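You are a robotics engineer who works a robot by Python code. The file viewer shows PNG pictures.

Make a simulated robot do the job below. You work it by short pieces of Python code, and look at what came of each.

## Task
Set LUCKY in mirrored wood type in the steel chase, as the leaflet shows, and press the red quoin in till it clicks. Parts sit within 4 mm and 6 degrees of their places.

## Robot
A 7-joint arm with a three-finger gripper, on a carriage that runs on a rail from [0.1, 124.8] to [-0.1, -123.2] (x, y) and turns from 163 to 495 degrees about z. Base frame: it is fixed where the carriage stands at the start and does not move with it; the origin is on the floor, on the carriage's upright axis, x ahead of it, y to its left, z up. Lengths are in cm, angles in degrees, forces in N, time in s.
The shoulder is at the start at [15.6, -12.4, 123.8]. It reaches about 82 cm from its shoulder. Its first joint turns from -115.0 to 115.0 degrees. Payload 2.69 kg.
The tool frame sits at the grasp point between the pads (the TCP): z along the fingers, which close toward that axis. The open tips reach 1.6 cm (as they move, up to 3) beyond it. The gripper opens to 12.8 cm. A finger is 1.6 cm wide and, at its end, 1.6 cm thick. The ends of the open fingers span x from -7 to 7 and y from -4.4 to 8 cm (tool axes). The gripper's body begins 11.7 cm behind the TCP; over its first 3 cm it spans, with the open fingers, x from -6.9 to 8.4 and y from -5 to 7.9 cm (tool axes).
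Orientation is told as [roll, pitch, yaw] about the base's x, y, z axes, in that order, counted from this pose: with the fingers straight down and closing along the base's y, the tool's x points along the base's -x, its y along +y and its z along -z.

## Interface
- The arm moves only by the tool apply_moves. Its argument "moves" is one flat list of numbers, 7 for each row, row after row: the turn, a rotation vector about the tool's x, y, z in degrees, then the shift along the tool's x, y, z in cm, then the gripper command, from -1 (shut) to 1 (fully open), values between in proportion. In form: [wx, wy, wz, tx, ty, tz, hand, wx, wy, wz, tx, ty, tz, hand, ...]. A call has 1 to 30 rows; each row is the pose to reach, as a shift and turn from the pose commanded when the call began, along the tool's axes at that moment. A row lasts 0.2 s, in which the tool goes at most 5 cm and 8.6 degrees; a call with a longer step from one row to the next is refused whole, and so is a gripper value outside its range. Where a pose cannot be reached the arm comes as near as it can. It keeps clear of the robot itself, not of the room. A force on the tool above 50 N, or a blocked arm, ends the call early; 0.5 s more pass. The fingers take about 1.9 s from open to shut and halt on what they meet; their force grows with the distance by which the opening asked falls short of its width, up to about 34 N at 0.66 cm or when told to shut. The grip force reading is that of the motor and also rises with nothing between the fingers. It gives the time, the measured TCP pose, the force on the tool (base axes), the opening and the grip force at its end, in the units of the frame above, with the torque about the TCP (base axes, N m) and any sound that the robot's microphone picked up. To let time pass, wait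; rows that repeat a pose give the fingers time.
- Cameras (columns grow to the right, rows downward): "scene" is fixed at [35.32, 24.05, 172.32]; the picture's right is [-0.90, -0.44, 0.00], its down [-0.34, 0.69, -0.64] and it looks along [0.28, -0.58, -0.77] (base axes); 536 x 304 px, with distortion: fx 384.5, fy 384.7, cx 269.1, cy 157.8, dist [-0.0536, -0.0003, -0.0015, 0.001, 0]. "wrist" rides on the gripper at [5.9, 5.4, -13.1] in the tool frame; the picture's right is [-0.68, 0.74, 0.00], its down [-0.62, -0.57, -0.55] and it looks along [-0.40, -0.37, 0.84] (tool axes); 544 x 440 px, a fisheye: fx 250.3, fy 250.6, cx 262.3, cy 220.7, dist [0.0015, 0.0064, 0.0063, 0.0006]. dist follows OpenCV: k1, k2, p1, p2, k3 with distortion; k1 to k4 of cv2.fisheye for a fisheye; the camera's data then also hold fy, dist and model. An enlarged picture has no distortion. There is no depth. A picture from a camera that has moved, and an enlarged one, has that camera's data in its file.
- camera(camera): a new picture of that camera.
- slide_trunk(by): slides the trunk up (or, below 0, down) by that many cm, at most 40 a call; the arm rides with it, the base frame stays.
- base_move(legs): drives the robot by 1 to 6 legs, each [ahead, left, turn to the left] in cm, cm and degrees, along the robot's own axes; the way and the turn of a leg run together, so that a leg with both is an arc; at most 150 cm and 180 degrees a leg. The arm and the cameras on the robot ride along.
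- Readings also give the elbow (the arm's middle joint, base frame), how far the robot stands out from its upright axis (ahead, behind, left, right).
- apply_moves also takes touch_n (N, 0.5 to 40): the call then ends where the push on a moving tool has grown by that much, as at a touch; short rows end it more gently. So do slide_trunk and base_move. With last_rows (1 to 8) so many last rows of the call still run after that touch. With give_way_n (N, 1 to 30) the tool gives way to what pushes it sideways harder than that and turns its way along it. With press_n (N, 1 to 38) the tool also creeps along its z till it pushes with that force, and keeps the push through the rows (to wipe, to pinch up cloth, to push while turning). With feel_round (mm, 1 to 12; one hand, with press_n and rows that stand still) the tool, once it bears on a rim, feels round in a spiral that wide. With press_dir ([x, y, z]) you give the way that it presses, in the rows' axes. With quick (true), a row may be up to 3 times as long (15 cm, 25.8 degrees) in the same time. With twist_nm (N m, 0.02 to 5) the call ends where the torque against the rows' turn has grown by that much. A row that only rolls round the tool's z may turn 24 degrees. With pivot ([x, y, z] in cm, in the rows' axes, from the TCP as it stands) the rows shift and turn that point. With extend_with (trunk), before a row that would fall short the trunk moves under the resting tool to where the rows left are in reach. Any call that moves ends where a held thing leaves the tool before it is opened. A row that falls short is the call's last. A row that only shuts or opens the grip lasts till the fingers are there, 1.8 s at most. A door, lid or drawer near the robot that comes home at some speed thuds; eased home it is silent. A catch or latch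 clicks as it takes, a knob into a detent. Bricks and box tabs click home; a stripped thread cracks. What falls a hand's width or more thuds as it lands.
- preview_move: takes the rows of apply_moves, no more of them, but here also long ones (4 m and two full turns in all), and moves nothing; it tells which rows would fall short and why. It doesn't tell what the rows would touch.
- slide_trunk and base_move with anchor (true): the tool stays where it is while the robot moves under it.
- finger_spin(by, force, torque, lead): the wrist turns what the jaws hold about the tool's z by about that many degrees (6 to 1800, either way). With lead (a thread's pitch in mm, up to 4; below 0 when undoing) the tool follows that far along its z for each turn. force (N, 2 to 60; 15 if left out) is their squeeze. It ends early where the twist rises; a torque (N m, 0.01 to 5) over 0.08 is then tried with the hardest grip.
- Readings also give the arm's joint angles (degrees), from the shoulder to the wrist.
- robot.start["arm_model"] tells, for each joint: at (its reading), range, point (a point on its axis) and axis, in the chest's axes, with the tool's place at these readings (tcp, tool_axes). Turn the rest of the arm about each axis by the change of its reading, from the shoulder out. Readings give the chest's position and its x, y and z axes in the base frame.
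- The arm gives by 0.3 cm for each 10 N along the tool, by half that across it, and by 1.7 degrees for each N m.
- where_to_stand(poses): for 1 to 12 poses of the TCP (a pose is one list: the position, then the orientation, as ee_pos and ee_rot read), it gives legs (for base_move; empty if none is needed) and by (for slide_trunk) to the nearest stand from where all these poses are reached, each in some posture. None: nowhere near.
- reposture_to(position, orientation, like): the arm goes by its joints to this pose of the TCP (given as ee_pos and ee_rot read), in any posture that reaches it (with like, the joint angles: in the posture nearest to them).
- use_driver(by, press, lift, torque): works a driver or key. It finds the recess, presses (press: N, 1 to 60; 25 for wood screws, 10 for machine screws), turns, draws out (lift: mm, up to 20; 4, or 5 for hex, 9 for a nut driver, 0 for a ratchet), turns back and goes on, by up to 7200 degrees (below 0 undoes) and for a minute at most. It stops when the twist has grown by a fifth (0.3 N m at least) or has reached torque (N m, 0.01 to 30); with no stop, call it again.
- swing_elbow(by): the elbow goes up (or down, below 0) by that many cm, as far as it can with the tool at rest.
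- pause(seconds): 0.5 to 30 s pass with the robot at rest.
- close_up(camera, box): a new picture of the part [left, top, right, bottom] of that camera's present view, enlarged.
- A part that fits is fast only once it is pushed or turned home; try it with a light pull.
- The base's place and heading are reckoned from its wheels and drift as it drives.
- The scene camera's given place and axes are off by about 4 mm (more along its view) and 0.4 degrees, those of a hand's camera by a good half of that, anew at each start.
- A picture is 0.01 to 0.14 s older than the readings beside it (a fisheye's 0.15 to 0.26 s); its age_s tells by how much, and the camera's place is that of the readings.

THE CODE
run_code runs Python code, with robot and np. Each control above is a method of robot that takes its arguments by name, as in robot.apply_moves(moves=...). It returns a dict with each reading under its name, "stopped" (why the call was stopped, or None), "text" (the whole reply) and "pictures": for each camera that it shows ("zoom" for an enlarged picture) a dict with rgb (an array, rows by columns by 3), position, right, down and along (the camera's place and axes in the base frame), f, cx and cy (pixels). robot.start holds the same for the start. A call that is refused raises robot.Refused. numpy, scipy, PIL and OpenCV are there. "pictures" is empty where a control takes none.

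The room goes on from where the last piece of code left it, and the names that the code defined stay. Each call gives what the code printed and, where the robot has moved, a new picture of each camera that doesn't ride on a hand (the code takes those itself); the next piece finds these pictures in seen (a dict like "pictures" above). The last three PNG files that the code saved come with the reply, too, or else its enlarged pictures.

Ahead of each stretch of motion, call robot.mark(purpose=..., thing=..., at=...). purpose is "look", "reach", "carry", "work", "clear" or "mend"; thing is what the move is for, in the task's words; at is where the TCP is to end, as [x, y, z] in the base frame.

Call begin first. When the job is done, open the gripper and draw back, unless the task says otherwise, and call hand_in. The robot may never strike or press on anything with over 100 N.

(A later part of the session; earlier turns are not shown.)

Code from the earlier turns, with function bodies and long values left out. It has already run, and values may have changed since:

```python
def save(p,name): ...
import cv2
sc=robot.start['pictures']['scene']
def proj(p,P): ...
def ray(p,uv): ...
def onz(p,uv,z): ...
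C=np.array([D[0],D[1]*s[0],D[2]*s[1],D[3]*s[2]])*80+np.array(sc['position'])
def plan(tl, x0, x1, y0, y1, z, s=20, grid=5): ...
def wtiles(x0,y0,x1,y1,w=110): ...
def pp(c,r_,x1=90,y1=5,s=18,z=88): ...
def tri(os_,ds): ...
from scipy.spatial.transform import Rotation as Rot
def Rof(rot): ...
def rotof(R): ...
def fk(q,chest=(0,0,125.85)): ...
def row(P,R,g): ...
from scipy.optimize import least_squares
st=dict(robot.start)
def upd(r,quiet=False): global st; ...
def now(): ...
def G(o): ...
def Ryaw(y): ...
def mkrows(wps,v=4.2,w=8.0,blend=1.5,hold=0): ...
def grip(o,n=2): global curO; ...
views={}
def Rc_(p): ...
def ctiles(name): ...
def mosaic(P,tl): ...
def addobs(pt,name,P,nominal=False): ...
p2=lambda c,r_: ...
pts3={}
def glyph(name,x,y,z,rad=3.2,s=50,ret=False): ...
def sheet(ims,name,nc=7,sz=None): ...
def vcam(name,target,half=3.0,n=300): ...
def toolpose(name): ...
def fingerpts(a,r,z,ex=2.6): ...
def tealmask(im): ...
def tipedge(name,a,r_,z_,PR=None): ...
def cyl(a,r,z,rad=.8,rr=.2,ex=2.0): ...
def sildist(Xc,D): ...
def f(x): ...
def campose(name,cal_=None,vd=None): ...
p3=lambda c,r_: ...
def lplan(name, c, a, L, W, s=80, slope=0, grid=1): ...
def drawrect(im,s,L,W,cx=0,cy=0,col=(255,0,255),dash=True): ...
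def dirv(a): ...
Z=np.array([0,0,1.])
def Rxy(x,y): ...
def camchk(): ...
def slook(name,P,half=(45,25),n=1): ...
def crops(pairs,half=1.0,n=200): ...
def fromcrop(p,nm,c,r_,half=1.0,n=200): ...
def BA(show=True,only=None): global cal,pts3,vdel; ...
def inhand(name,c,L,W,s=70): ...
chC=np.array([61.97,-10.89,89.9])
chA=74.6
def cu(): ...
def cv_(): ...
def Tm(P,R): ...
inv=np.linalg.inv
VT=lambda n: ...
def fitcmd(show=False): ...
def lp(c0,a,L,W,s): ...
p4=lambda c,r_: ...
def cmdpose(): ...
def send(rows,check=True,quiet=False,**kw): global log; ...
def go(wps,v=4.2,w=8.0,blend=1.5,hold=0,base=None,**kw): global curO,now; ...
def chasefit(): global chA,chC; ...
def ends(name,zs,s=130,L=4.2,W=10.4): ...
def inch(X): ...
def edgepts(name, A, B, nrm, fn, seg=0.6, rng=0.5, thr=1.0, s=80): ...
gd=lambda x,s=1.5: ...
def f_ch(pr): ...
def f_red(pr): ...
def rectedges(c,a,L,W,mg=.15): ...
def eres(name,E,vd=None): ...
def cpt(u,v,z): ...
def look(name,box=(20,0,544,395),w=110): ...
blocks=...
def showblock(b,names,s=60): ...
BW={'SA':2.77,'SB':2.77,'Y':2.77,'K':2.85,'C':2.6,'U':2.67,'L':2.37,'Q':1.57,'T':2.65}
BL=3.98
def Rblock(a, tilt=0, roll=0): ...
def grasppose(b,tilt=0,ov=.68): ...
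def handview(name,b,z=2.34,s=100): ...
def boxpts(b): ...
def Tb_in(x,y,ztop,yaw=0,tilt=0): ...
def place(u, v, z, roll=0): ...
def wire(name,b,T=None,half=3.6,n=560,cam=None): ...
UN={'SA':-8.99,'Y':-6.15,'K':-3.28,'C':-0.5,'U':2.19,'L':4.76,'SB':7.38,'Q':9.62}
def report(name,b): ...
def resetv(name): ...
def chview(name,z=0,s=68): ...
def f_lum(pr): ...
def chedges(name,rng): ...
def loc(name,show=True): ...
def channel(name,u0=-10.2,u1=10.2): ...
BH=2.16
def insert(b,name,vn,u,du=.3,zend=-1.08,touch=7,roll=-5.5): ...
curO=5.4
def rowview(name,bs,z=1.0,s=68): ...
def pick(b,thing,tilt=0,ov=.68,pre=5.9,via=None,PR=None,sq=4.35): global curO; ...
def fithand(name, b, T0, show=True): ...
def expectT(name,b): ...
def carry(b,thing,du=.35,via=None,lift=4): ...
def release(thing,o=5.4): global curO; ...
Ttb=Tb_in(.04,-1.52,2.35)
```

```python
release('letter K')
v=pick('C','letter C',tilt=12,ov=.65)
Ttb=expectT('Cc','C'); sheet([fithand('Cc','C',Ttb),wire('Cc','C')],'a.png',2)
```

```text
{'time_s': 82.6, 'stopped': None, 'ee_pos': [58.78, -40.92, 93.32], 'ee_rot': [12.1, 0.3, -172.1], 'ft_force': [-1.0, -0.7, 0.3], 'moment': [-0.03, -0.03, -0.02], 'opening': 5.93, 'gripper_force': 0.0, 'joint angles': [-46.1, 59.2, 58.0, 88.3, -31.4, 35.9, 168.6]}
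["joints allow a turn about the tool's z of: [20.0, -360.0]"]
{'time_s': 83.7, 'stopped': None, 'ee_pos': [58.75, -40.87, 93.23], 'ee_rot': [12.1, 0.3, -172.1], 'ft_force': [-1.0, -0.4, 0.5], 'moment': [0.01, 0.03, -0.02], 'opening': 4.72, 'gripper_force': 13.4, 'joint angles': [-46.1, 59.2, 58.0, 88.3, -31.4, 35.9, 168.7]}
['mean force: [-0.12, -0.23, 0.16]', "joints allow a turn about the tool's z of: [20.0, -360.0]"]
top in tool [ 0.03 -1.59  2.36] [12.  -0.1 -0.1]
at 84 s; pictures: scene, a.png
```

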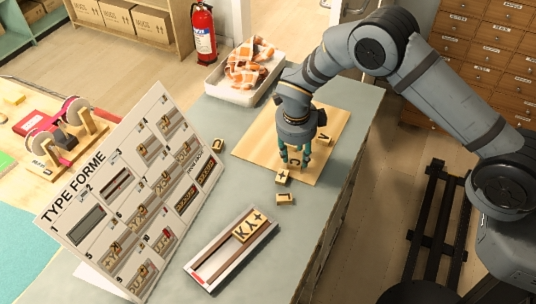

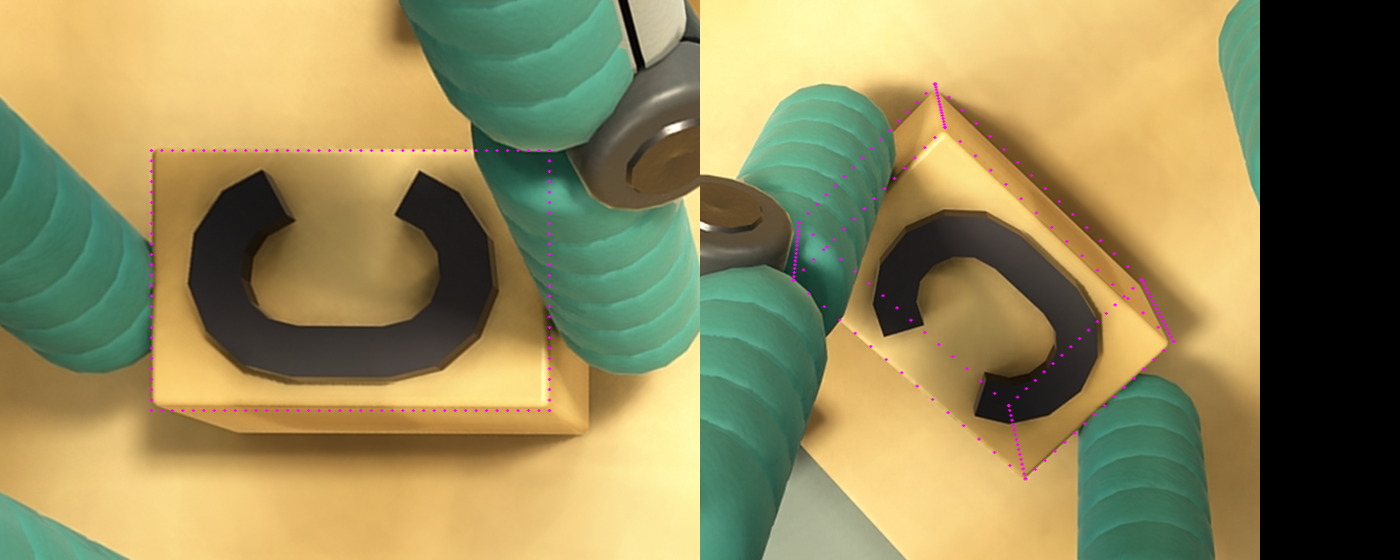

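```python
BW['C']=2.58; Ttb=Tb_in(.04,-1.60,2.36,0,12)
UN.update({'C':-.55,'U':2.13,'L':4.70,'SB':7.32})
ch=carry('C','letter C',lift=4.2)
```

```text
{'time_s': 90.0, 'stopped': None, 'ee_pos': [62.28, -9.87, 95.79], 'ee_rot': [11.7, -5.4, -15.0], 'ft_force': [0.5, -0.5, -1.2], 'moment': [0.0, -0.02, 0.0], 'opening': 4.72, 'gripper_force': 12.9, 'joint angles': [-24.9, 2.6, 52.8, 93.2, 8.5, 27.0, 16.6]}
['mean force: [0.14, 0.0, -0.42]', "joints allow a turn about the tool's z of: [160.0, -200.0]"]
loc Cp [-0.34 -0.08  0.08  0.06 -0.24  0.05] cmd [-0.26  0.01 -0.03  0.24 -0.16 -0.07] [(14, -0.014), (6, 0.018), (35, -0.007), (27, -0.009), (6, 0.028), (6, -0.025), (3, 0.003), (3, 0.036)] tcp [0.784 0.268 5.876] [ 11.82  -5.61 -14.96]
strip 1 14 [2.03, 2.014]
strip -1 9 [-2.138, -2.141]
bottom corners [[-1.592, -2.145, 1.296], [0.988, -2.142, 1.288], [-1.599, 1.815, 0.907], [0.981, 1.819, 0.899]]
at 90 s; pictures: scene, a.png
```

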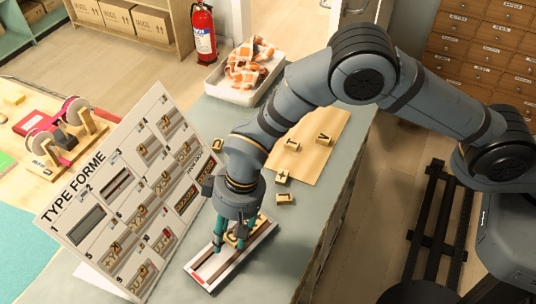

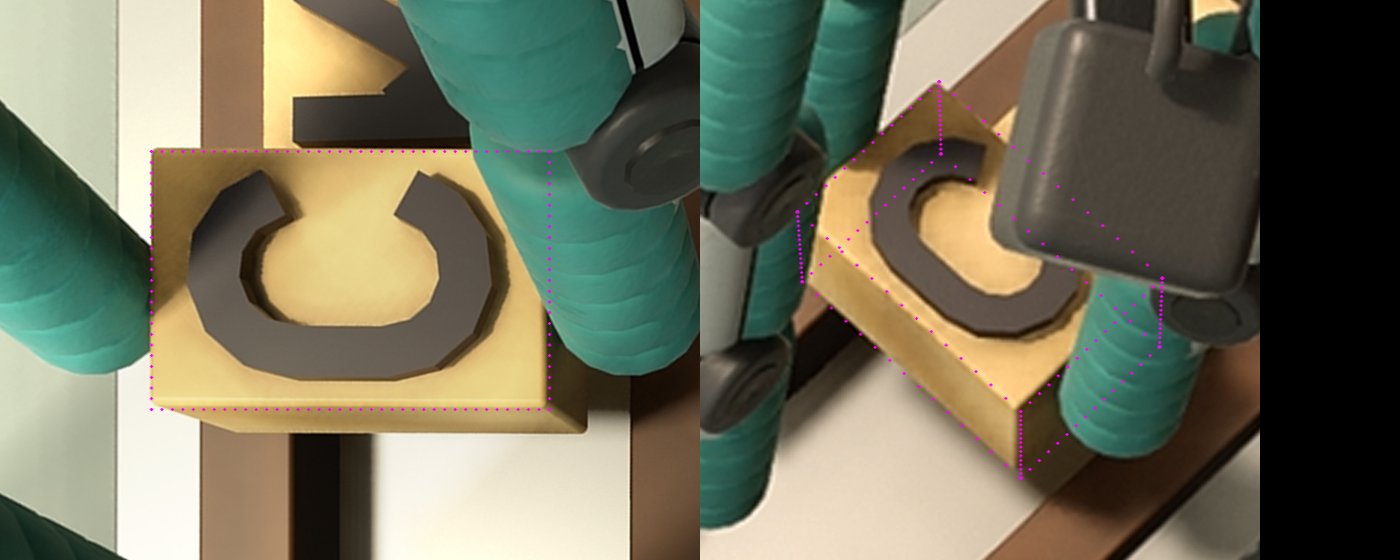

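```python
insert('C','Cp',1.94,UN['C']-.02,zend=-1.02)
v=look('Ci',box=(40,0,544,390)); loc('Ci'); report('Ci','C')
sheet([rowview('Ci',['SA','Y','K','C'])],'a.png',1)
# leaflet corners from the straightened picture
def leafray(c,r_):
    u_=-.02+1.04*c/1799; v_=-.02+1.04*r_/1249; Pq=C[0]+u_*(C[1]-C[0])+v_*(C[3]-C[0]); d=Rc_(sc).T@(Pq-sc['position']); o,R=campose('scene'); d=R@d; return d/np.linalg.norm(d)
o,_=campose('scene'); Dl=np.array([leafray(*p) for p in ((28,25),(1768,15),(1790,1223),(58,1234))])
s_=np.linalg.solve(np.stack([Dl[1],-Dl[2],Dl[3]],1),Dl[0]); Lc=np.array([Dl[0],Dl[1]*s_[0],Dl[2]*s_[1],Dl[3]*s_[2]])
Lc=o+Lc*((88.4-o[2])/Lc[2:,2].mean()); print(Lc.round(1))
o,R=campose('s1h'); t=dict(views['s1h']['full']); t.update(position=o,right=R[:,0],down=R[:,1],along=R[:,2]); im=cv2.resize(t['rgb'],None,fx=2,fy=2)
for k in np.linspace(0,1,20): cv2.circle(im,tuple((proj(t,Lc[2]+k*(Lc[1]-Lc[2]))*2).astype(int)),2,(255,0,255),-1)
o,R=campose('SAp'); t=dict(views['SAp']['full']); t.update(position=o,right=R[:,0],down=R[:,1],along=R[:,2]); im2=cv2.resize(t['rgb'],None,fx=2,fy=2)
for k in np.linspace(0,1,20): cv2.circle(im2,tuple((proj(t,Lc[2]+k*(Lc[1]-Lc[2]))*2).astype(int)),2,(255,0,255),-1)
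sheet([im[:500,600:],im2[380:,500:]]+showblock('U',['s1h'],90),'b.png',3)
```

```text
{'time_s': 92.8, 'stopped': None, 'ee_pos': [62.29, -10.16, 93.72], 'ee_rot': [12.1, 0.1, -15.0], 'ft_force': [-1.7, 1.8, 0.7], 'moment': [0.06, 0.04, 0.02], 'opening': 4.72, 'gripper_force': 13.1, 'joint angles': [-21.9, 1.4, 58.7, 85.0, 10.5, 35.7, 10.2]}
['mean force: [-1.0, 1.18, 0.91]', "joints allow a turn about the tool's z of: [170.0, -200.0]"]
loc Ci [-0.14 -0.11  0.09  0.03 -0.12  0.07] cmd [ 0.03 -0.06 -0.06  0.05 -0.   -0.17] [(14, -0.014), (6, 0.028), (37, -0.007), (26, -0.009), (6, 0.032), (6, -0.03), (3, 0.008), (3, 0.03)] tcp [ 0.532 -0.026  3.813] [ 1.216e+01 -1.000e-02 -1.493e+01]
bottom corners [[-1.815, -1.981, -0.995], [0.765, -1.976, -0.987], [-1.823, 1.999, -0.995], [0.757, 2.004, -0.988]]
[[ 87.9  11.6 114.4]
 [ 91.4 -30.4 114.4]
 [ 76.4 -31.6  88.4]
 [ 72.8  10.4  88.4]]
at 93 s; pictures: scene, a.png, b.png
```

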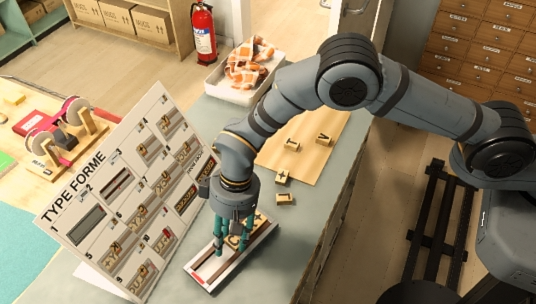

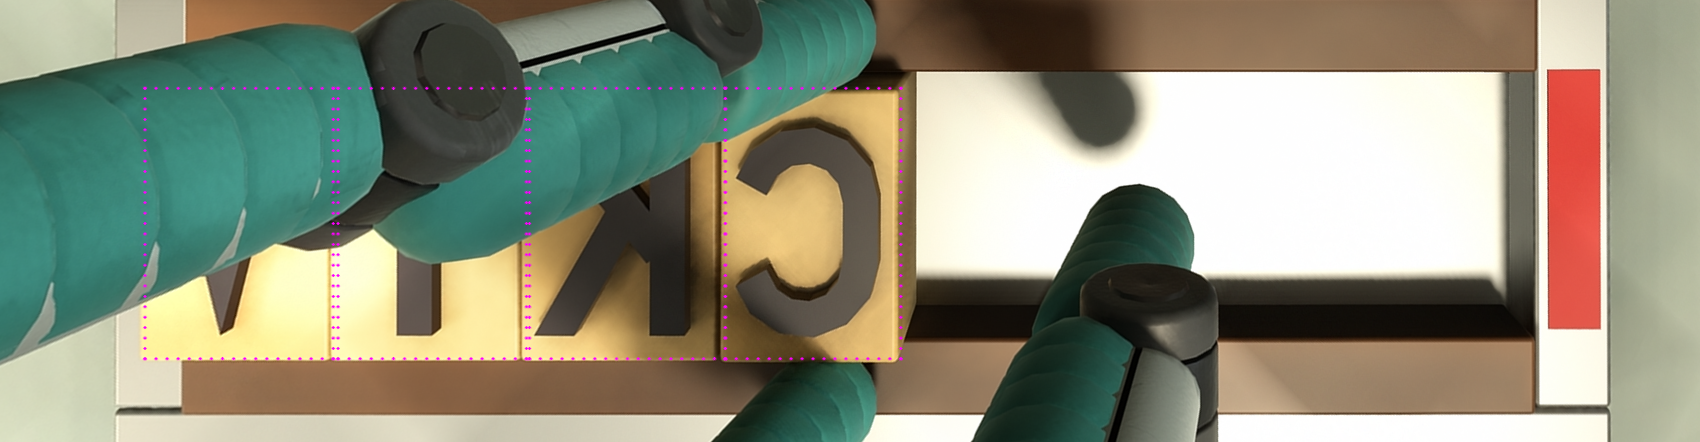

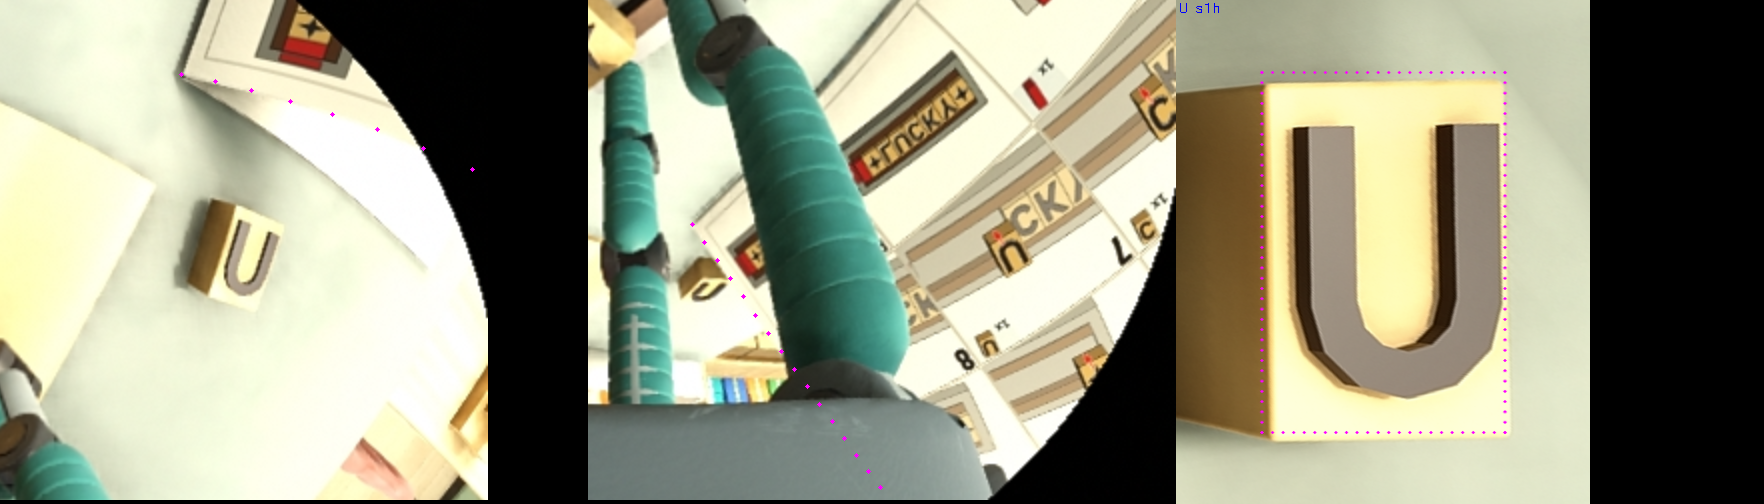

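```python
blocks['U']=[81.86,-37.0,90.04,102.6]
def handsph(o):
    r=o/2+.8; S=[]
    for a in (90,210,330):
        e=dirv(a)
        for z in np.arange(2.4,-5,-.6): S.append((*(e*r+Z*z),.9))
        for z in (-1,-5): S.append((*(e*(r+.65)+Z*z),1.35))
        for k in np.linspace(0,1,8): S.append((*(e*((r+.6)*(1-k)+3.6*k)+Z*(-5-7*k)),1.1))
    for a in range(0,360,20):
        for z in (-12.7,-15,-17): S.append((*(dirv(a)*5.2+Z*z),1))
    S+=[(6.5,6.1,-14.4,3.0),(-4.5,4.5,-14.5,3.2)]
    return np.array(S)
def leafclear(P,R,o):
    S=handsph(o); X=S[:,:3]@R.T+P; e1=Lc[2]-Lc[3]; e2=Lc[0]-Lc[3]
    a=np.clip((X-Lc[3])@e1/(e1@e1),0,1); b=np.clip((X-Lc[3])@e2/(e2@e2),0,1)
    return (np.linalg.norm(X-(Lc[3]+a[:,None]*e1+b[:,None]*e2),axis=1)-S[:,3]).min()
def pathclear(wps,**kw):
    rows,_=mkrows(wps,**kw); P0,R0_=now()
    return [round(float(leafclear(P0+R0_@r_[3:6],R0_@Rot.from_rotvec(np.radians(r_[:3])).as_matrix(),(r_[6]+1)*6.4)),1) for r_ in rows],rows
Pg,Rg=grasppose('U',23,.6); P,R=now(); viaU=[(np.array([72,-38,98.5]),Rblock(110,19),5.7)]
c,rows=pathclear([(P+3.5*Z,R,5.7)]+viaU+[(Pg+4.5*Z,Rg,5.7),(Pg,Rg,5.7)],blend=.8); print(Pg,c)
print(robot.preview_move(moves=[float(x) for r_ in rows for x in r_])['text'])
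```

```text
[ 82.38801587 -36.88197447  92.89865252] [9.9, 10.4, 9.9, 9.4, 8.5, 7.4, 6.4, 5.5, 5.6, 4.8, 3.4, 1.9, 1.1, 1.0]
every row is in reach
at 93 s; pictures: scene
```

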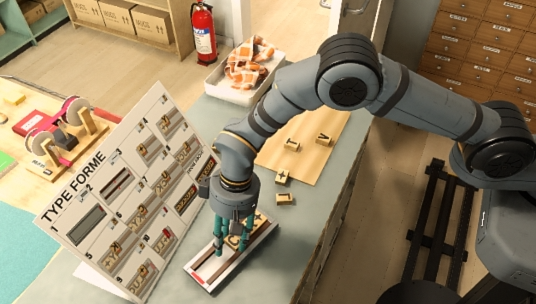

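```python
release('letter C')
robot.mark(purpose='reach',thing='letter U',at=list(Pg))
P,R=cmdpose()
go([(P+3.5*Z,R,5.7)]+viaU+[(Pg+4.5*Z+[-.5,-.3,0],Rg,5.8),(Pg+1.8*Z,Rg,5.8)],v=3.5,blend=.8,hold=3)
v=look('Uh',box=(100,0,480,340)); slook('scene5',[Pg,Pg+[-3,3,8],Pg+[-4,4,15]])
sheet(showblock('U',['Uh'],90)+[v['full']['rgb'],vcam('scene5',Pg+[-1,2,5],10,500)['rgb']],'a.png',3)
```

```text
{'time_s': 97.3, 'stopped': None, 'ee_pos': [82.36, -36.89, 94.68], 'ee_rot': [22.6, 0.2, -77.2], 'ft_force': [-0.2, -0.8, 0.3], 'moment': [-0.02, 0.0, 0.0], 'opening': 5.74, 'gripper_force': 0.0, 'joint angles': [-5.4, 9.9, 75.2, 46.4, -0.2, 43.1, 54.3]}
['mean force: [0.47, 0.15, -0.68]', "joints allow a turn about the tool's z of: [120.0, -230.0]"]
at 97 s; pictures: scene, a.png
```

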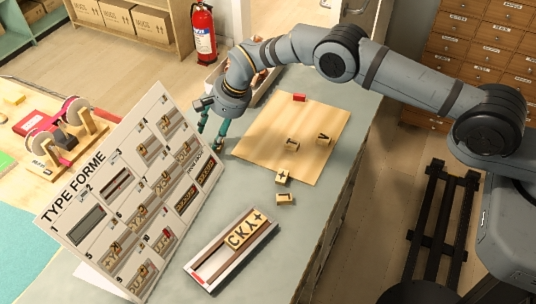

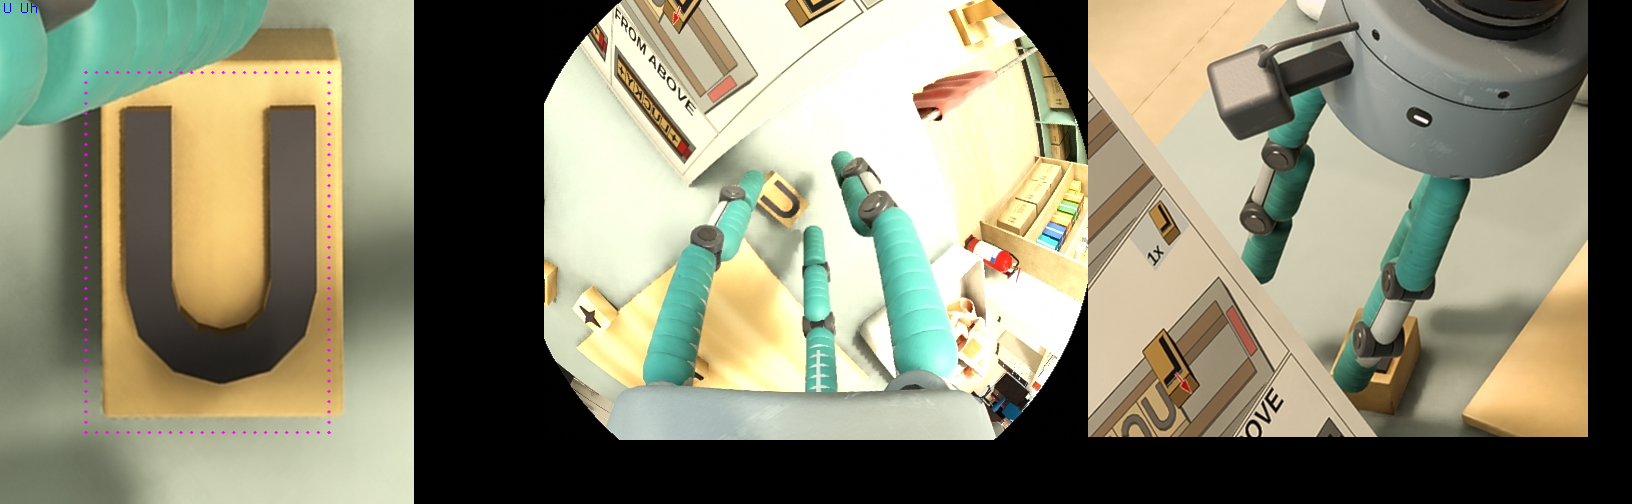

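```python
X=np.array(blocks['U'][:3])+.16*dirv(12.6)+.15*dirv(102.6); blocks['U']=[X[0],X[1],90.04,102.9]
Pg,Rg=grasppose('U',23,.62)
r=go([(Pg,Rg,5.7)],v=1.2,base=toolpose('Uh'),touch_n=5)
if not r['stopped']:
    send([[0,0,0,0,0,0,G(4.35)]]*3,check=False); curO=4.35
    v=look('Uc',box=(170,110,340,290)); Ttb=expectT('Uc','U'); sheet([fithand('Uc','U',Ttb),wire('Uc','U')],'a.png',2)
```

```text
{'time_s': 98.6, 'stopped': None, 'ee_pos': [82.61, -36.72, 92.94], 'ee_rot': [23.2, 0.1, -77.2], 'ft_force': [0.0, -0.7, -0.1], 'moment': [0.01, -0.01, 0.01], 'opening': 5.74, 'gripper_force': 0.0, 'joint angles': [-5.3, 9.6, 78.0, 44.9, 1.1, 41.2, 54.2]}
["joints allow a turn about the tool's z of: [120.0, -230.0]"]
{'time_s': 99.7, 'stopped': None, 'ee_pos': [82.59, -36.66, 92.75], 'ee_rot': [23.2, 0.1, -77.3], 'ft_force': [0.1, -0.1, -0.1], 'moment': [-0.04, 0.05, -0.01], 'opening': 4.74, 'gripper_force': 14.0, 'joint angles': [-5.3, 9.6, 78.1, 44.9, 1.2, 41.0, 54.2]}
['mean force: [-0.06, 0.11, -0.31]', "joints allow a turn about the tool's z of: [120.0, -230.0]"]
top in tool [-0.01 -1.65  2.33] [23.1 -0.  -0.1]
at 100 s; pictures: scene, a.png
```

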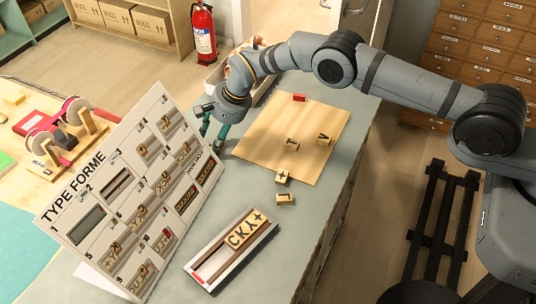

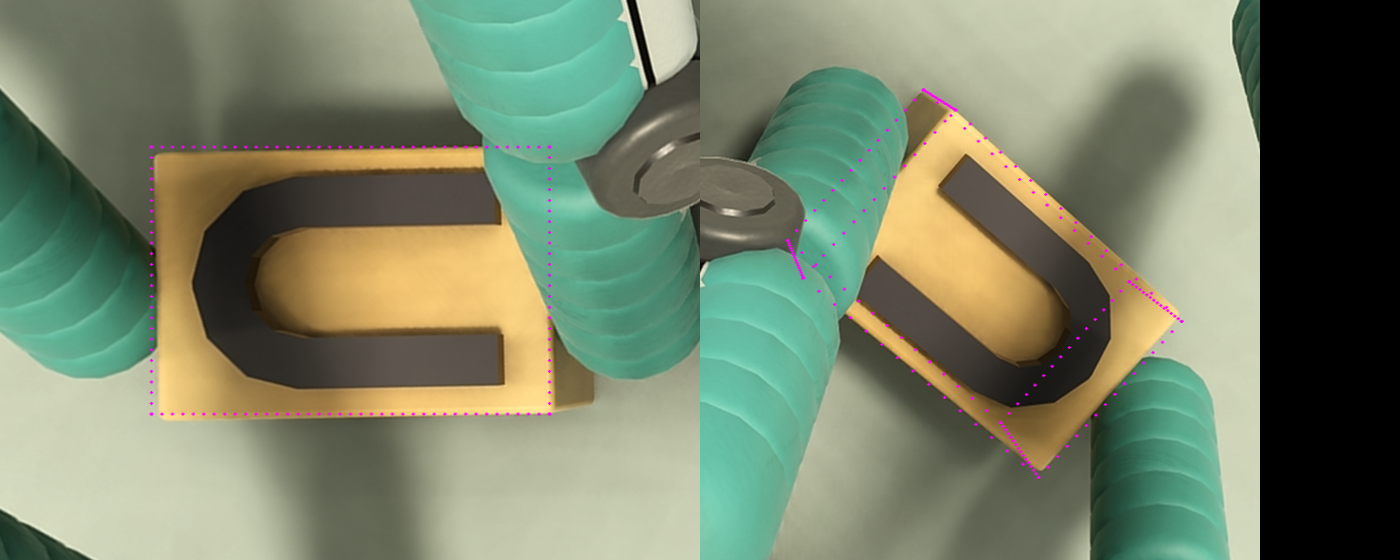

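```python
Ttb=Tb_in(.03,-1.62,2.35,-1.15,23.1)
P,R=cmdpose()
ch=carry('U','letter U',lift=3.0,via=[(np.array([72,-37.5,98.5]),Rblock(110,23),None)])
```

```text
{'time_s': 104.4, 'stopped': None, 'ee_pos': [62.6, -7.76, 95.92], 'ee_rot': [23.3, -5.6, -16.1], 'ft_force': [-0.6, 0.0, 0.4], 'moment': [-0.02, -0.02, 0.02], 'opening': 4.74, 'gripper_force': 13.9, 'joint angles': [-24.9, 6.0, 52.6, 99.6, 54.0, 21.2, -26.7]}
['mean force: [0.19, -0.34, -0.28]', "joints allow a turn about the tool's z of: [200.0, -200.0]"]
loc Up [-0.19 -0.07  0.08 -0.13 -0.11  0.05] cmd [-0.07  0.    0.02 -0.03  0.11 -0.12] [(14, -0.013), (4, 0.019), (38, -0.005), (27, -0.007), (6, 0.029), (6, -0.026), (3, 0.003), (3, 0.035)] tcp [2.953 0.359 6.009] [ 23.2   -5.74 -16.04]
strip 1 10 [2.027, 2.015]
strip -1 5 [-2.136, -2.137]
bottom corners [[1.057, -2.082, 1.273], [3.727, -2.074, 1.272], [1.045, 1.878, 0.874], [3.715, 1.886, 0.874]]
at 104 s; pictures: scene, a.png
```

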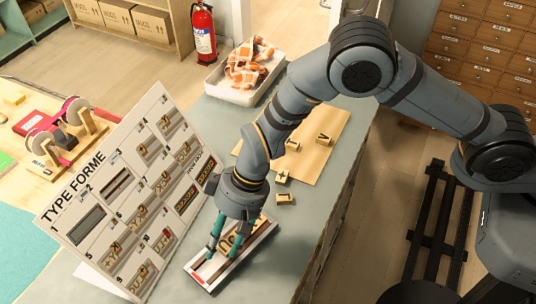

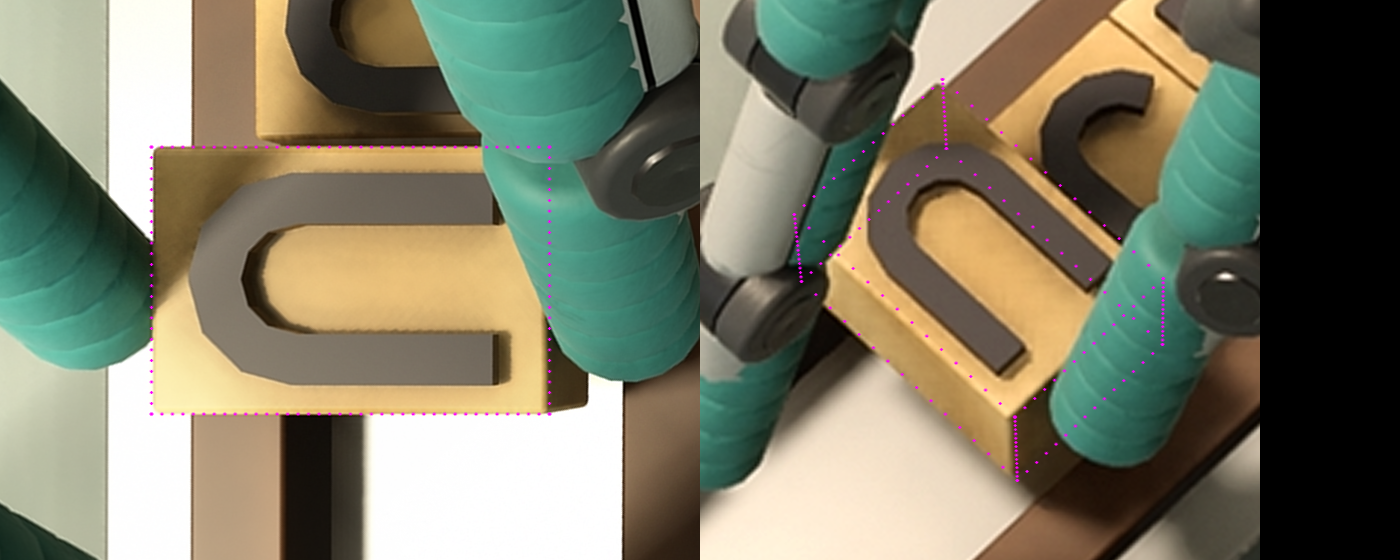

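```python
insert('U','Up',1.93,UN['U']-.02,zend=-.9)
v=look('Ui',box=(40,0,544,390)); loc('Ui'); report('Ui','U')
sheet([rowview('Ui',['SA','Y','K','C','U'])],'a.png',1)
```

```text
{'time_s': 107.2, 'stopped': None, 'ee_pos': [62.8, -8.2, 94.01], 'ee_rot': [23.1, 0.4, -16.1], 'ft_force': [-2.6, 1.3, -0.7], 'moment': [0.05, 0.07, -0.02], 'opening': 4.74, 'gripper_force': 13.7, 'joint angles': [-22.1, 4.9, 58.4, 90.5, 40.8, 30.6, -17.4]}
['mean force: [-1.28, 1.17, -0.25]', "joints allow a turn about the tool's z of: [190.0, -190.0]"]
loc Ui [-0.04  0.04  0.09  0.03 -0.17  0.08] cmd [ 0.06  0.04 -0.01  0.02 -0.16 -0.23] [(14, -0.016), (4, 0.031), (36, -0.006), (25, -0.007), (6, 0.03), (6, -0.027), (3, 0.008), (3, 0.026)] tcp [ 2.723 -0.059  4.104] [ 23.18   0.24 -16.02]
bottom corners [[0.834, -1.993, -0.864], [3.504, -1.984, -0.86], [0.821, 1.987, -0.848], [3.491, 1.995, -0.844]]
at 107 s; pictures: scene, a.png
```

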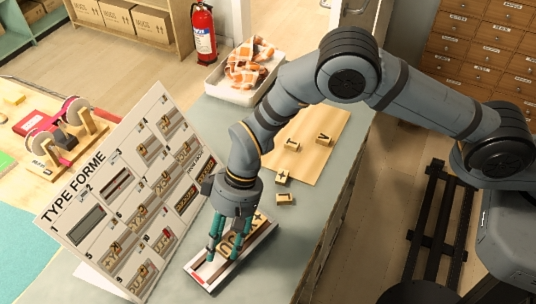

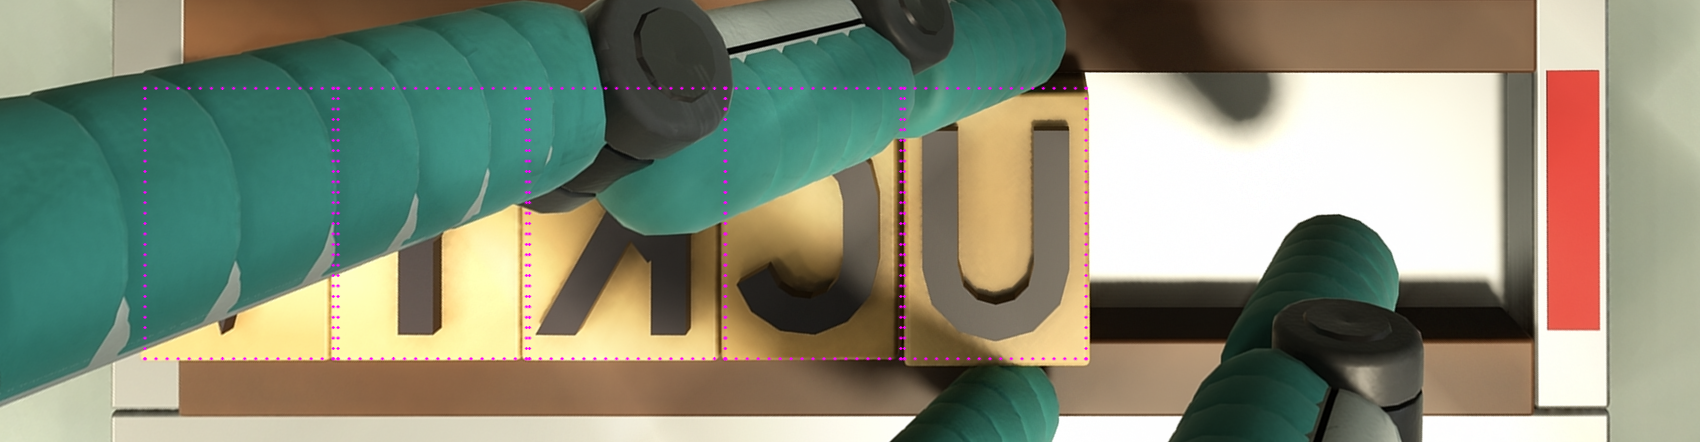

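```python
release('letter U')
v=pick('L','letter L',tilt=17,ov=.63)
Ttb=expectT('Lc','L'); sheet([fithand('Lc','L',Ttb),wire('Lc','L')],'a.png',2)
```

```text
{'time_s': 113.6, 'stopped': None, 'ee_pos': [57.11, -29.19, 92.79], 'ee_rot': [17.0, 0.0, -150.3], 'ft_force': [-0.4, 0.1, 0.2], 'moment': [-0.04, -0.01, -0.01], 'opening': 5.91, 'gripper_force': 0.1, 'joint angles': [-39.3, 31.3, 52.2, 110.1, 130.2, -22.2, 37.1]}
["joints allow a turn about the tool's z of: [170.0, -220.0]"]
{'time_s': 114.8, 'stopped': None, 'ee_pos': [57.12, -29.19, 92.8], 'ee_rot': [17.0, 0.0, -150.3], 'ft_force': [0.2, -0.6, 0.2], 'moment': [-0.02, 0.01, 0.0], 'opening': 4.7, 'gripper_force': 13.3, 'joint angles': [-39.3, 31.3, 52.2, 110.1, 130.2, -22.2, 37.1]}
['mean force: [0.19, 0.08, 0.23]', "joints allow a turn about the tool's z of: [170.0, -220.0]"]
top in tool [-0.02 -1.58  2.39] [17.  -0.   0.1]
at 115 s; pictures: scene, a.png
```

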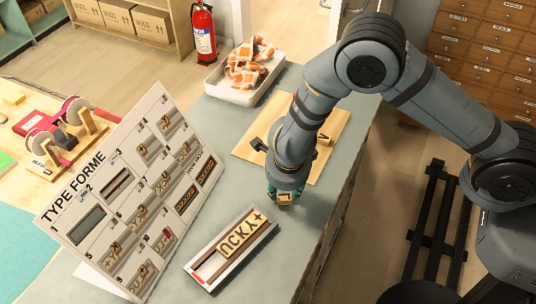

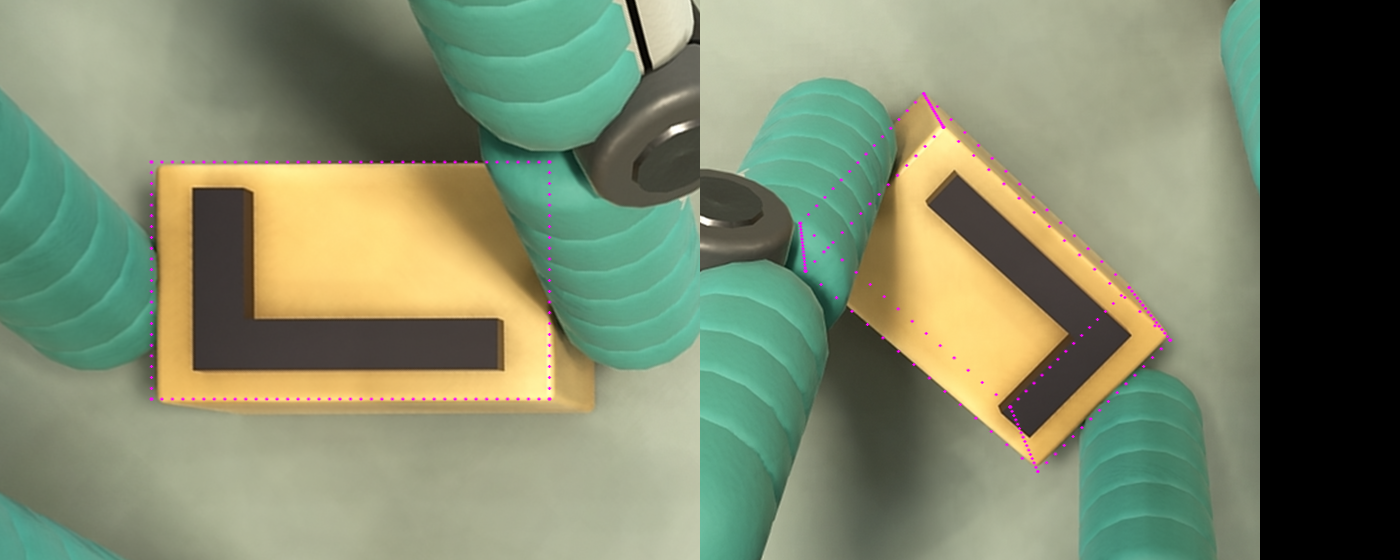

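```python
Ttb=Tb_in(.04,-1.555,2.39,-.15,17)
def prev(wps,**kw):
    rows,_=mkrows(wps,**kw); print(len(rows),robot.preview_move(moves=[float(x) for r_ in rows for x in r_])['text'])
Ph,Rh=place(UN['L']+.35,-.17,.8,-5.5); P,R=now()
prev([(P+4*Z,R,None),(Ph+3*Z,Rh,None),(Ph,Rh,None),place(UN['L'],0,-1.1)+(None,)],v=3.8,blend=.8)
```

```text
22 would fall short: row 15, 16, 17, 18, 19, 20, 21, 22 (row 15: joint 5 at its end (1 is at the shoulder); short by 0.8 cm and 4.0 degrees; another posture of the arm reaches the last pose; with extend_with the robot looks for a place from which the rows are in reach)
at 115 s; pictures: scene
```

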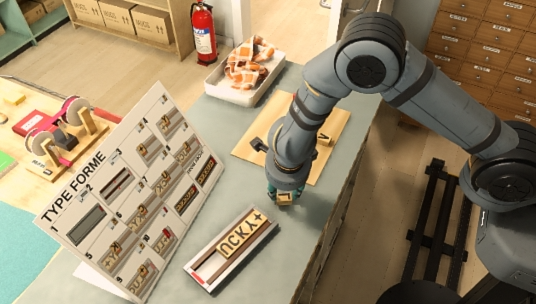

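```python
Pe,Re=place(UN['L']+.5,0,4.0,0)
for tl in (0,3,6,9):
    Rm=Rblock(chA+90,17+tl)
    print(tl,end=' '); prev([(P+4.5*Z,R,None),(Pe,Rm,None),(Ph,Rh,None),place(UN['L'],0,-1.1)+(None,)],v=3.8,blend=.8)
def ik(P,R,q0,chest=(0,-37.1,125.85)):
    q0=np.array(q0,float)
    def f(q):
        p,r_,_=fk(q,chest); return np.r_[(p-P)*10,np.degrees(Rot.from_matrix(r_@R.T).as_rotvec())*5,(q-q0)*.01]
    return least_squares(f,q0).x
qa=ik(P+5*Z,R,st['joint angles']); qb=ik(Ph+4*Z,Rh,[-26,4,50,95,30,22,-5]); print(qa.round(0),qb.round(0))
for k in np.linspace(0,1,7):
    p,r_,_=fk(qa+(qb-qa)*k,(0,-37.1,125.85)); print(p.round(1),rotof(r_).round(0))
```

```text
0 22 would fall short: row 13, 14, 15, 16, 17, 18, 19, 20, 21, 22 (row 13: joint 5 at its end (1 is at the shoulder); short by 1.0 cm and 5.0 degrees; another posture of the arm reaches the last pose; with extend_with the robot looks for a place from which the rows are in reach)
3 22 would fall short: row 13, 14, 15, 16, 17, 18, 19, 20, 21, 22 (row 13: joint 5 at its end (1 is at the shoulder); short by 0.5 cm and 3.0 degrees; another posture of the arm reaches the last pose; with extend_with the robot looks for a place from which the rows are in reach)
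6 22 every row is in reach
9 22 every row is in reach
[-36.  27.  43. 113. 144. -28.  26.] [-30.   6.  50.  88.  12.  33.  12.]
[ 57.1 -29.2  97.8] [  17.    0. -150.]
[ 64.7 -25.1  99.2] [  23.    6. -127.]
[ 69.4 -18.8 100.7] [  29.    8. -104.]
[ 70.6 -12.1 101.8] [ 32.   7. -80.]
[ 69.   -6.9 101.9] [ 32.   3. -57.]
[ 66.   -4.4 101.1] [ 27.  -2. -35.]
[63.2 -5.1 99.9] [ 17.  -6. -15.]
at 115 s; pictures: scene
```

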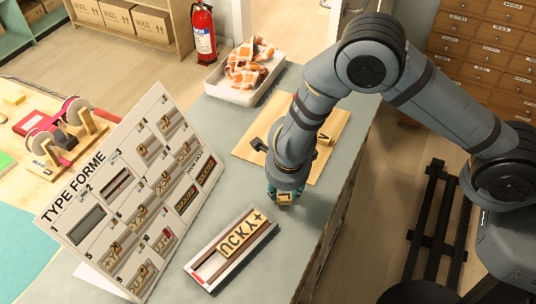

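```python
UN['L']=4.73
Ph,Rh=place(UN['L']+.35,-.17,.8,-5.5)
robot.mark(purpose='carry',thing='letter L',at=list(place(UN['L'],0,-1.1)[0]))
P,R=cmdpose()
go([(P+4.5*Z,R,None),(Pe+.5*Z,Rblock(chA+90,25),None),(Ph+1.2*Z+.1*cu(),Rh,None)],v=3.8,blend=.8)
def hover(b,Ph,Rh):
    go([(Ph,Rh,None)],v=1.0,hold=3)
    v=look(b+'p',box=(40,0,544,390)); loc(b+'p'); report(b+'p',b)
    slook('scene5',[cpt(UN[b],0,1)])
    sheet([fithand(b+'p',b,Ttb),wire(b+'p',b,cam='scene5')],'a.png',3)
hover('L',Ph,Rh)
```

```text
{'time_s': 119.5, 'stopped': None, 'ee_pos': [63.33, -5.02, 97.07], 'ee_rot': [17.3, -5.7, -15.4], 'ft_force': [-0.3, 0.0, 0.3], 'moment': [-0.03, -0.01, -0.01], 'opening': 4.7, 'gripper_force': 14.0, 'joint angles': [-26.1, 1.3, 53.8, 88.1, 16.3, 28.1, 12.1]}
["joints allow a turn about the tool's z of: [170.0, -200.0]"]
{'time_s': 120.7, 'stopped': None, 'ee_pos': [63.32, -4.91, 95.88], 'ee_rot': [17.3, -5.7, -15.6], 'ft_force': [-0.1, -0.6, 0.8], 'moment': [-0.03, 0.02, -0.02], 'opening': 4.7, 'gripper_force': 13.5, 'joint angles': [-25.8, 1.0, 55.4, 88.2, 18.4, 26.4, 10.9]}
['mean force: [0.12, 0.29, -0.14]', "joints allow a turn about the tool's z of: [170.0, -200.0]"]
loc Lp [-0.18 -0.13  0.12 -0.11 -0.01  0.16] cmd [-0.04 -0.11 -0.01 -0.2   0.25  0.33] [(12, -0.01), (2, 0.039), (38, -0.003), (26, -0.004), (6, 0.017), (4, -0.02), (3, -0.001)] tcp [5.838 0.378 6.002] [ 17.2   -5.74 -15.43]
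bottom corners [[3.871, -2.043, 1.315], [6.241, -2.052, 1.323], [3.887, 1.917, 0.917], [6.257, 1.908, 0.924]]
at 121 s; pictures: scene, a.png
```

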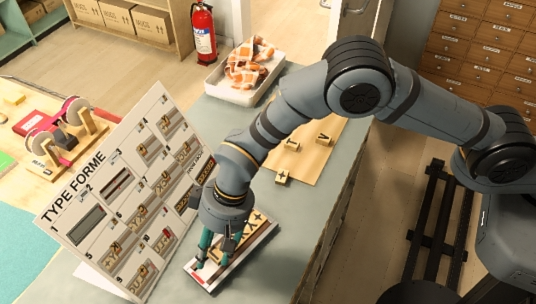

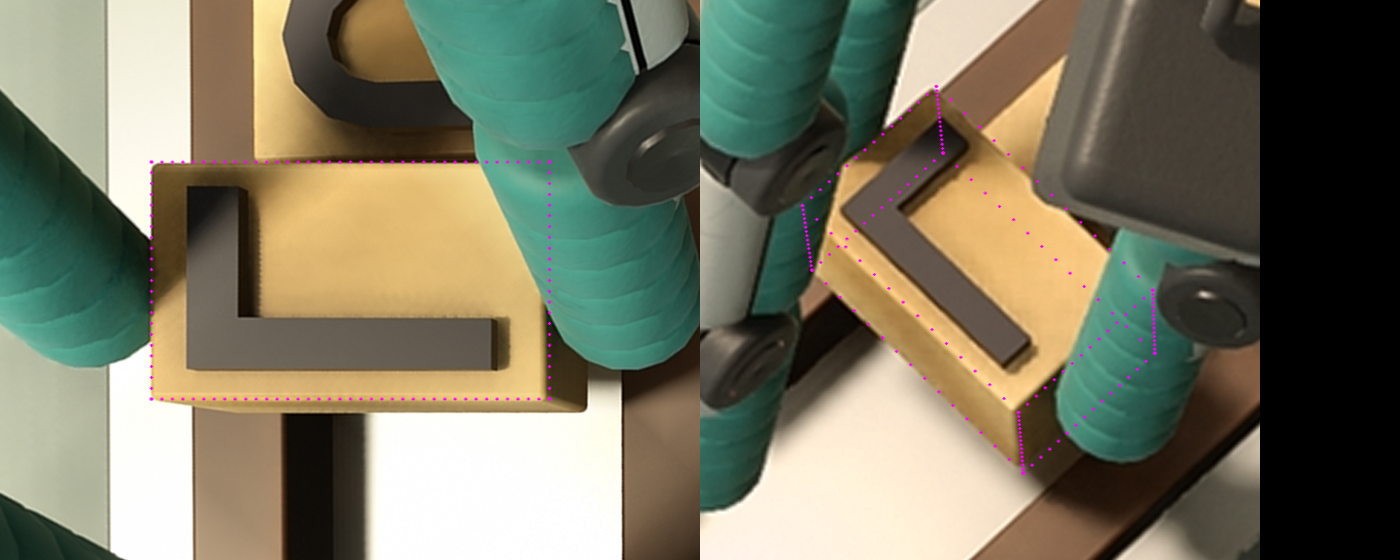

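```python
insert('L','Lp',1.93,UN['L']-.03,zend=-1.0)
v=look('Li',box=(40,0,544,390)); loc('Li'); report('Li','L')
sheet([rowview('Li',['SA','Y','K','C','U','L'])],'a.png',1)
sb=np.array([pts3['sb%d'%i] for i in (1,2,3,4)]); sbC=sb.mean(0); ex=sb[0]+sb[1]-sb[2]-sb[3]; ey=sb[1]+sb[2]-sb[0]-sb[3]; Rsb=Rxy(ex,ey); print(sbC,rotof(Rsb))
slook('scene6',[sbC]); ims=[]
def planeview(name,c,R,b):
    A,B=np.meshgrid(np.arange(-280,280)/100,np.arange(-200,200)/100)
    return drawrect(mosaic(c+A[...,None]*R[:,0]+B[...,None]*R[:,1],ctiles(name)).copy(),100,BL,BW[b])
sheet([planeview(n,sbC,Rsb,'SB') for n in ('scene','scene6','SAh')],'b.png',3)
```

```text
{'time_s': 123.5, 'stopped': None, 'ee_pos': [63.53, -5.37, 93.79], 'ee_rot': [16.8, 0.2, -15.1], 'ft_force': [-2.5, 2.6, 0.8], 'moment': [0.05, 0.04, -0.01], 'opening': 4.7, 'gripper_force': 13.0, 'joint angles': [-23.5, 0.6, 62.1, 77.6, 15.7, 37.7, 7.8]}
['mean force: [-2.45, 2.13, 1.39]', "joints allow a turn about the tool's z of: [170.0, -190.0]"]
loc Li [-0.05 -0.04  0.18 -0.01  0.05  0.11] cmd [ 0.1  -0.1  -0.02  0.05  0.02  0.08] [(14, -0.01), (1, -0.095), (33, 0.001), (25, -0.002), (6, 0.018), (3, -0.018), (3, 0.003), (2, 0.036)] tcp [ 5.567 -0.042  3.978] [ 16.78   0.24 -14.99]
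bottom corners [[3.583, -1.976, -0.923], [5.953, -1.967, -0.932], [3.568, 2.004, -0.906], [5.938, 2.013, -0.915]]
[ 60.06736452 -34.35638253  90.26357294] [ -1.17492507  -9.48546571 -82.9026592 ]
at 124 s; pictures: scene, a.png, b.png
```

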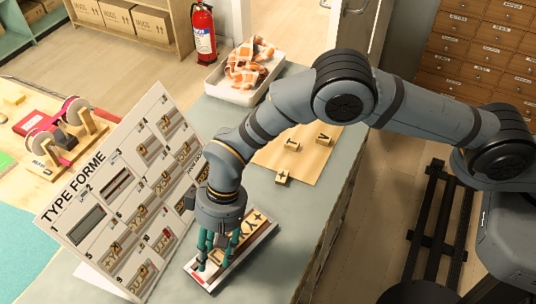

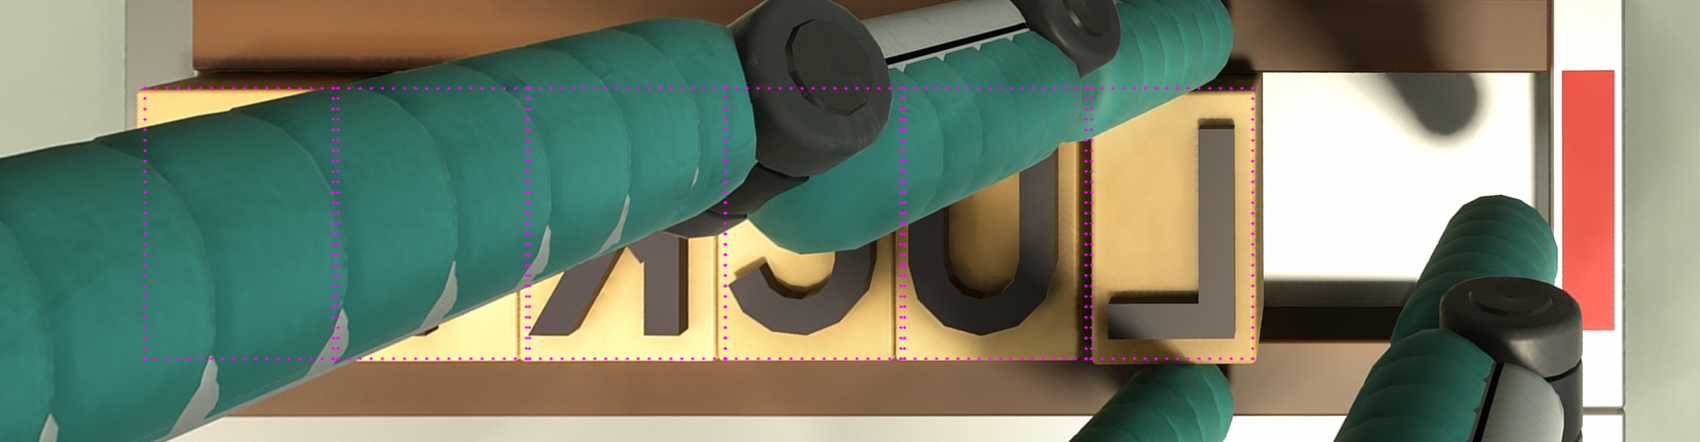

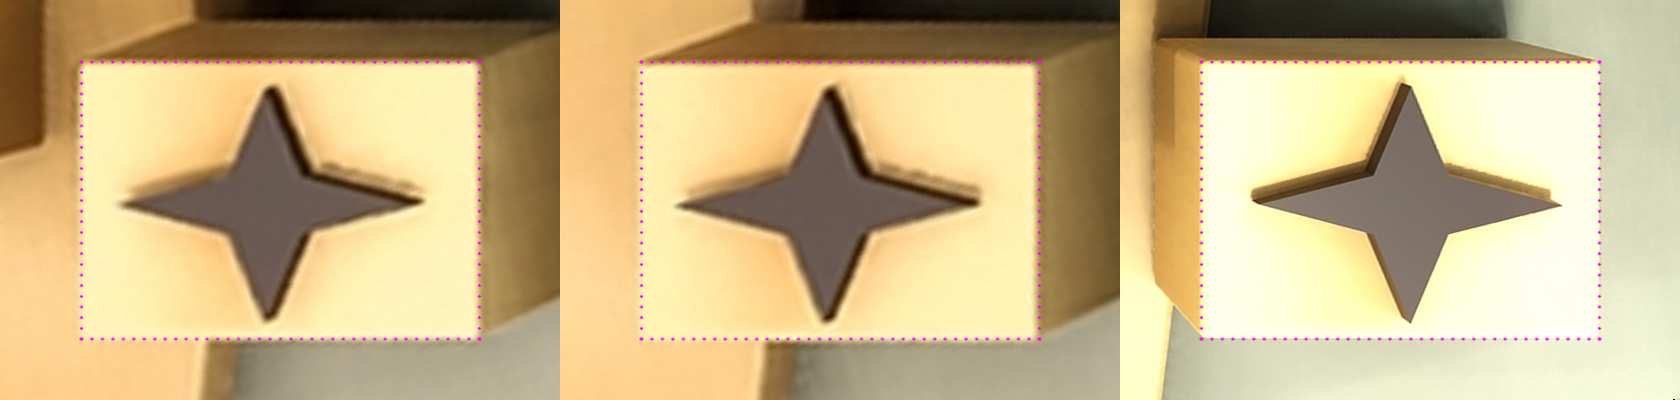

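```python
P,R=cmdpose(); d=R.T@(-.1*cu()-.05*cv_())
send([[0,0,0,*d,G(4.35)]]*2,check=False,quiet=True)
release('letter L')
Rg=Rsb@Rot.from_rotvec([-np.radians(7),0,0]).as_matrix(); Pg=sbC-Rg@np.array([0.03,-1.6,3.02-.66]); up=-Rsb[:,2]
robot.mark(purpose='reach',thing='second star',at=list(Pg))
P,R=cmdpose()
go([(P+3.5*Z,R,5.9),(Pg+4.5*up,Rg,5.9),(Pg+1.8*up,Rg,5.9)],blend=.8,quiet=True)
r=go([(Pg,Rg,5.9)],v=1.2,touch_n=5)
if not r['stopped']:
    send([[0,0,0,0,0,0,G(4.35)]]*3,check=False); curO=4.35
    v=look('SBc',box=(170,110,340,290))
    Ttb=inv(Tm(*toolpose('SBc')))@Tm(sbC+BH*Rsb[:,2],Rsb); print((Ttb[:3,3]-BH*Ttb[:3,2]).round(2),Rot.from_matrix(Ttb[:3,:3]).as_euler('XYZ',degrees=True).round(1))
    sheet([fithand('SBc','SB',Ttb),wire('SBc','SB')],'a.png',2)
slook('scene5',[chC+cu()*x for x in (-10,-5,0,5,10)]); sheet([rowview('scene5',['SA','Y','K','C','U','L'])],'b.png',1)
```

```text
{'time_s': 129.3, 'stopped': None, 'ee_pos': [61.3, -33.84, 92.71], 'ee_rot': [5.9, -9.5, -83.2], 'ft_force': [0.3, 0.9, -0.1], 'moment': [0.03, -0.03, -0.01], 'opening': 5.92, 'gripper_force': 0.0, 'joint angles': [-33.4, 35.4, 54.5, 99.2, -30.5, 23.8, 97.3]}
["joints allow a turn about the tool's z of: [100.0, -290.0]"]
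{'time_s': 130.7, 'stopped': None, 'ee_pos': [61.3, -33.84, 92.71], 'ee_rot': [5.9, -9.5, -83.2], 'ft_force': [-0.6, 0.9, -0.2], 'moment': [0.01, 0.02, 0.01], 'opening': 4.72, 'gripper_force': 13.2, 'joint angles': [-33.4, 35.4, 54.5, 99.3, -30.5, 23.8, 97.3]}
['mean force: [0.03, 0.06, -0.05]', "joints allow a turn about the tool's z of: [100.0, -290.0]"]
[ 0.03 -1.54  2.34] [ 7.  -0.  -0.2]
at 131 s; pictures: scene, a.png, b.png
```

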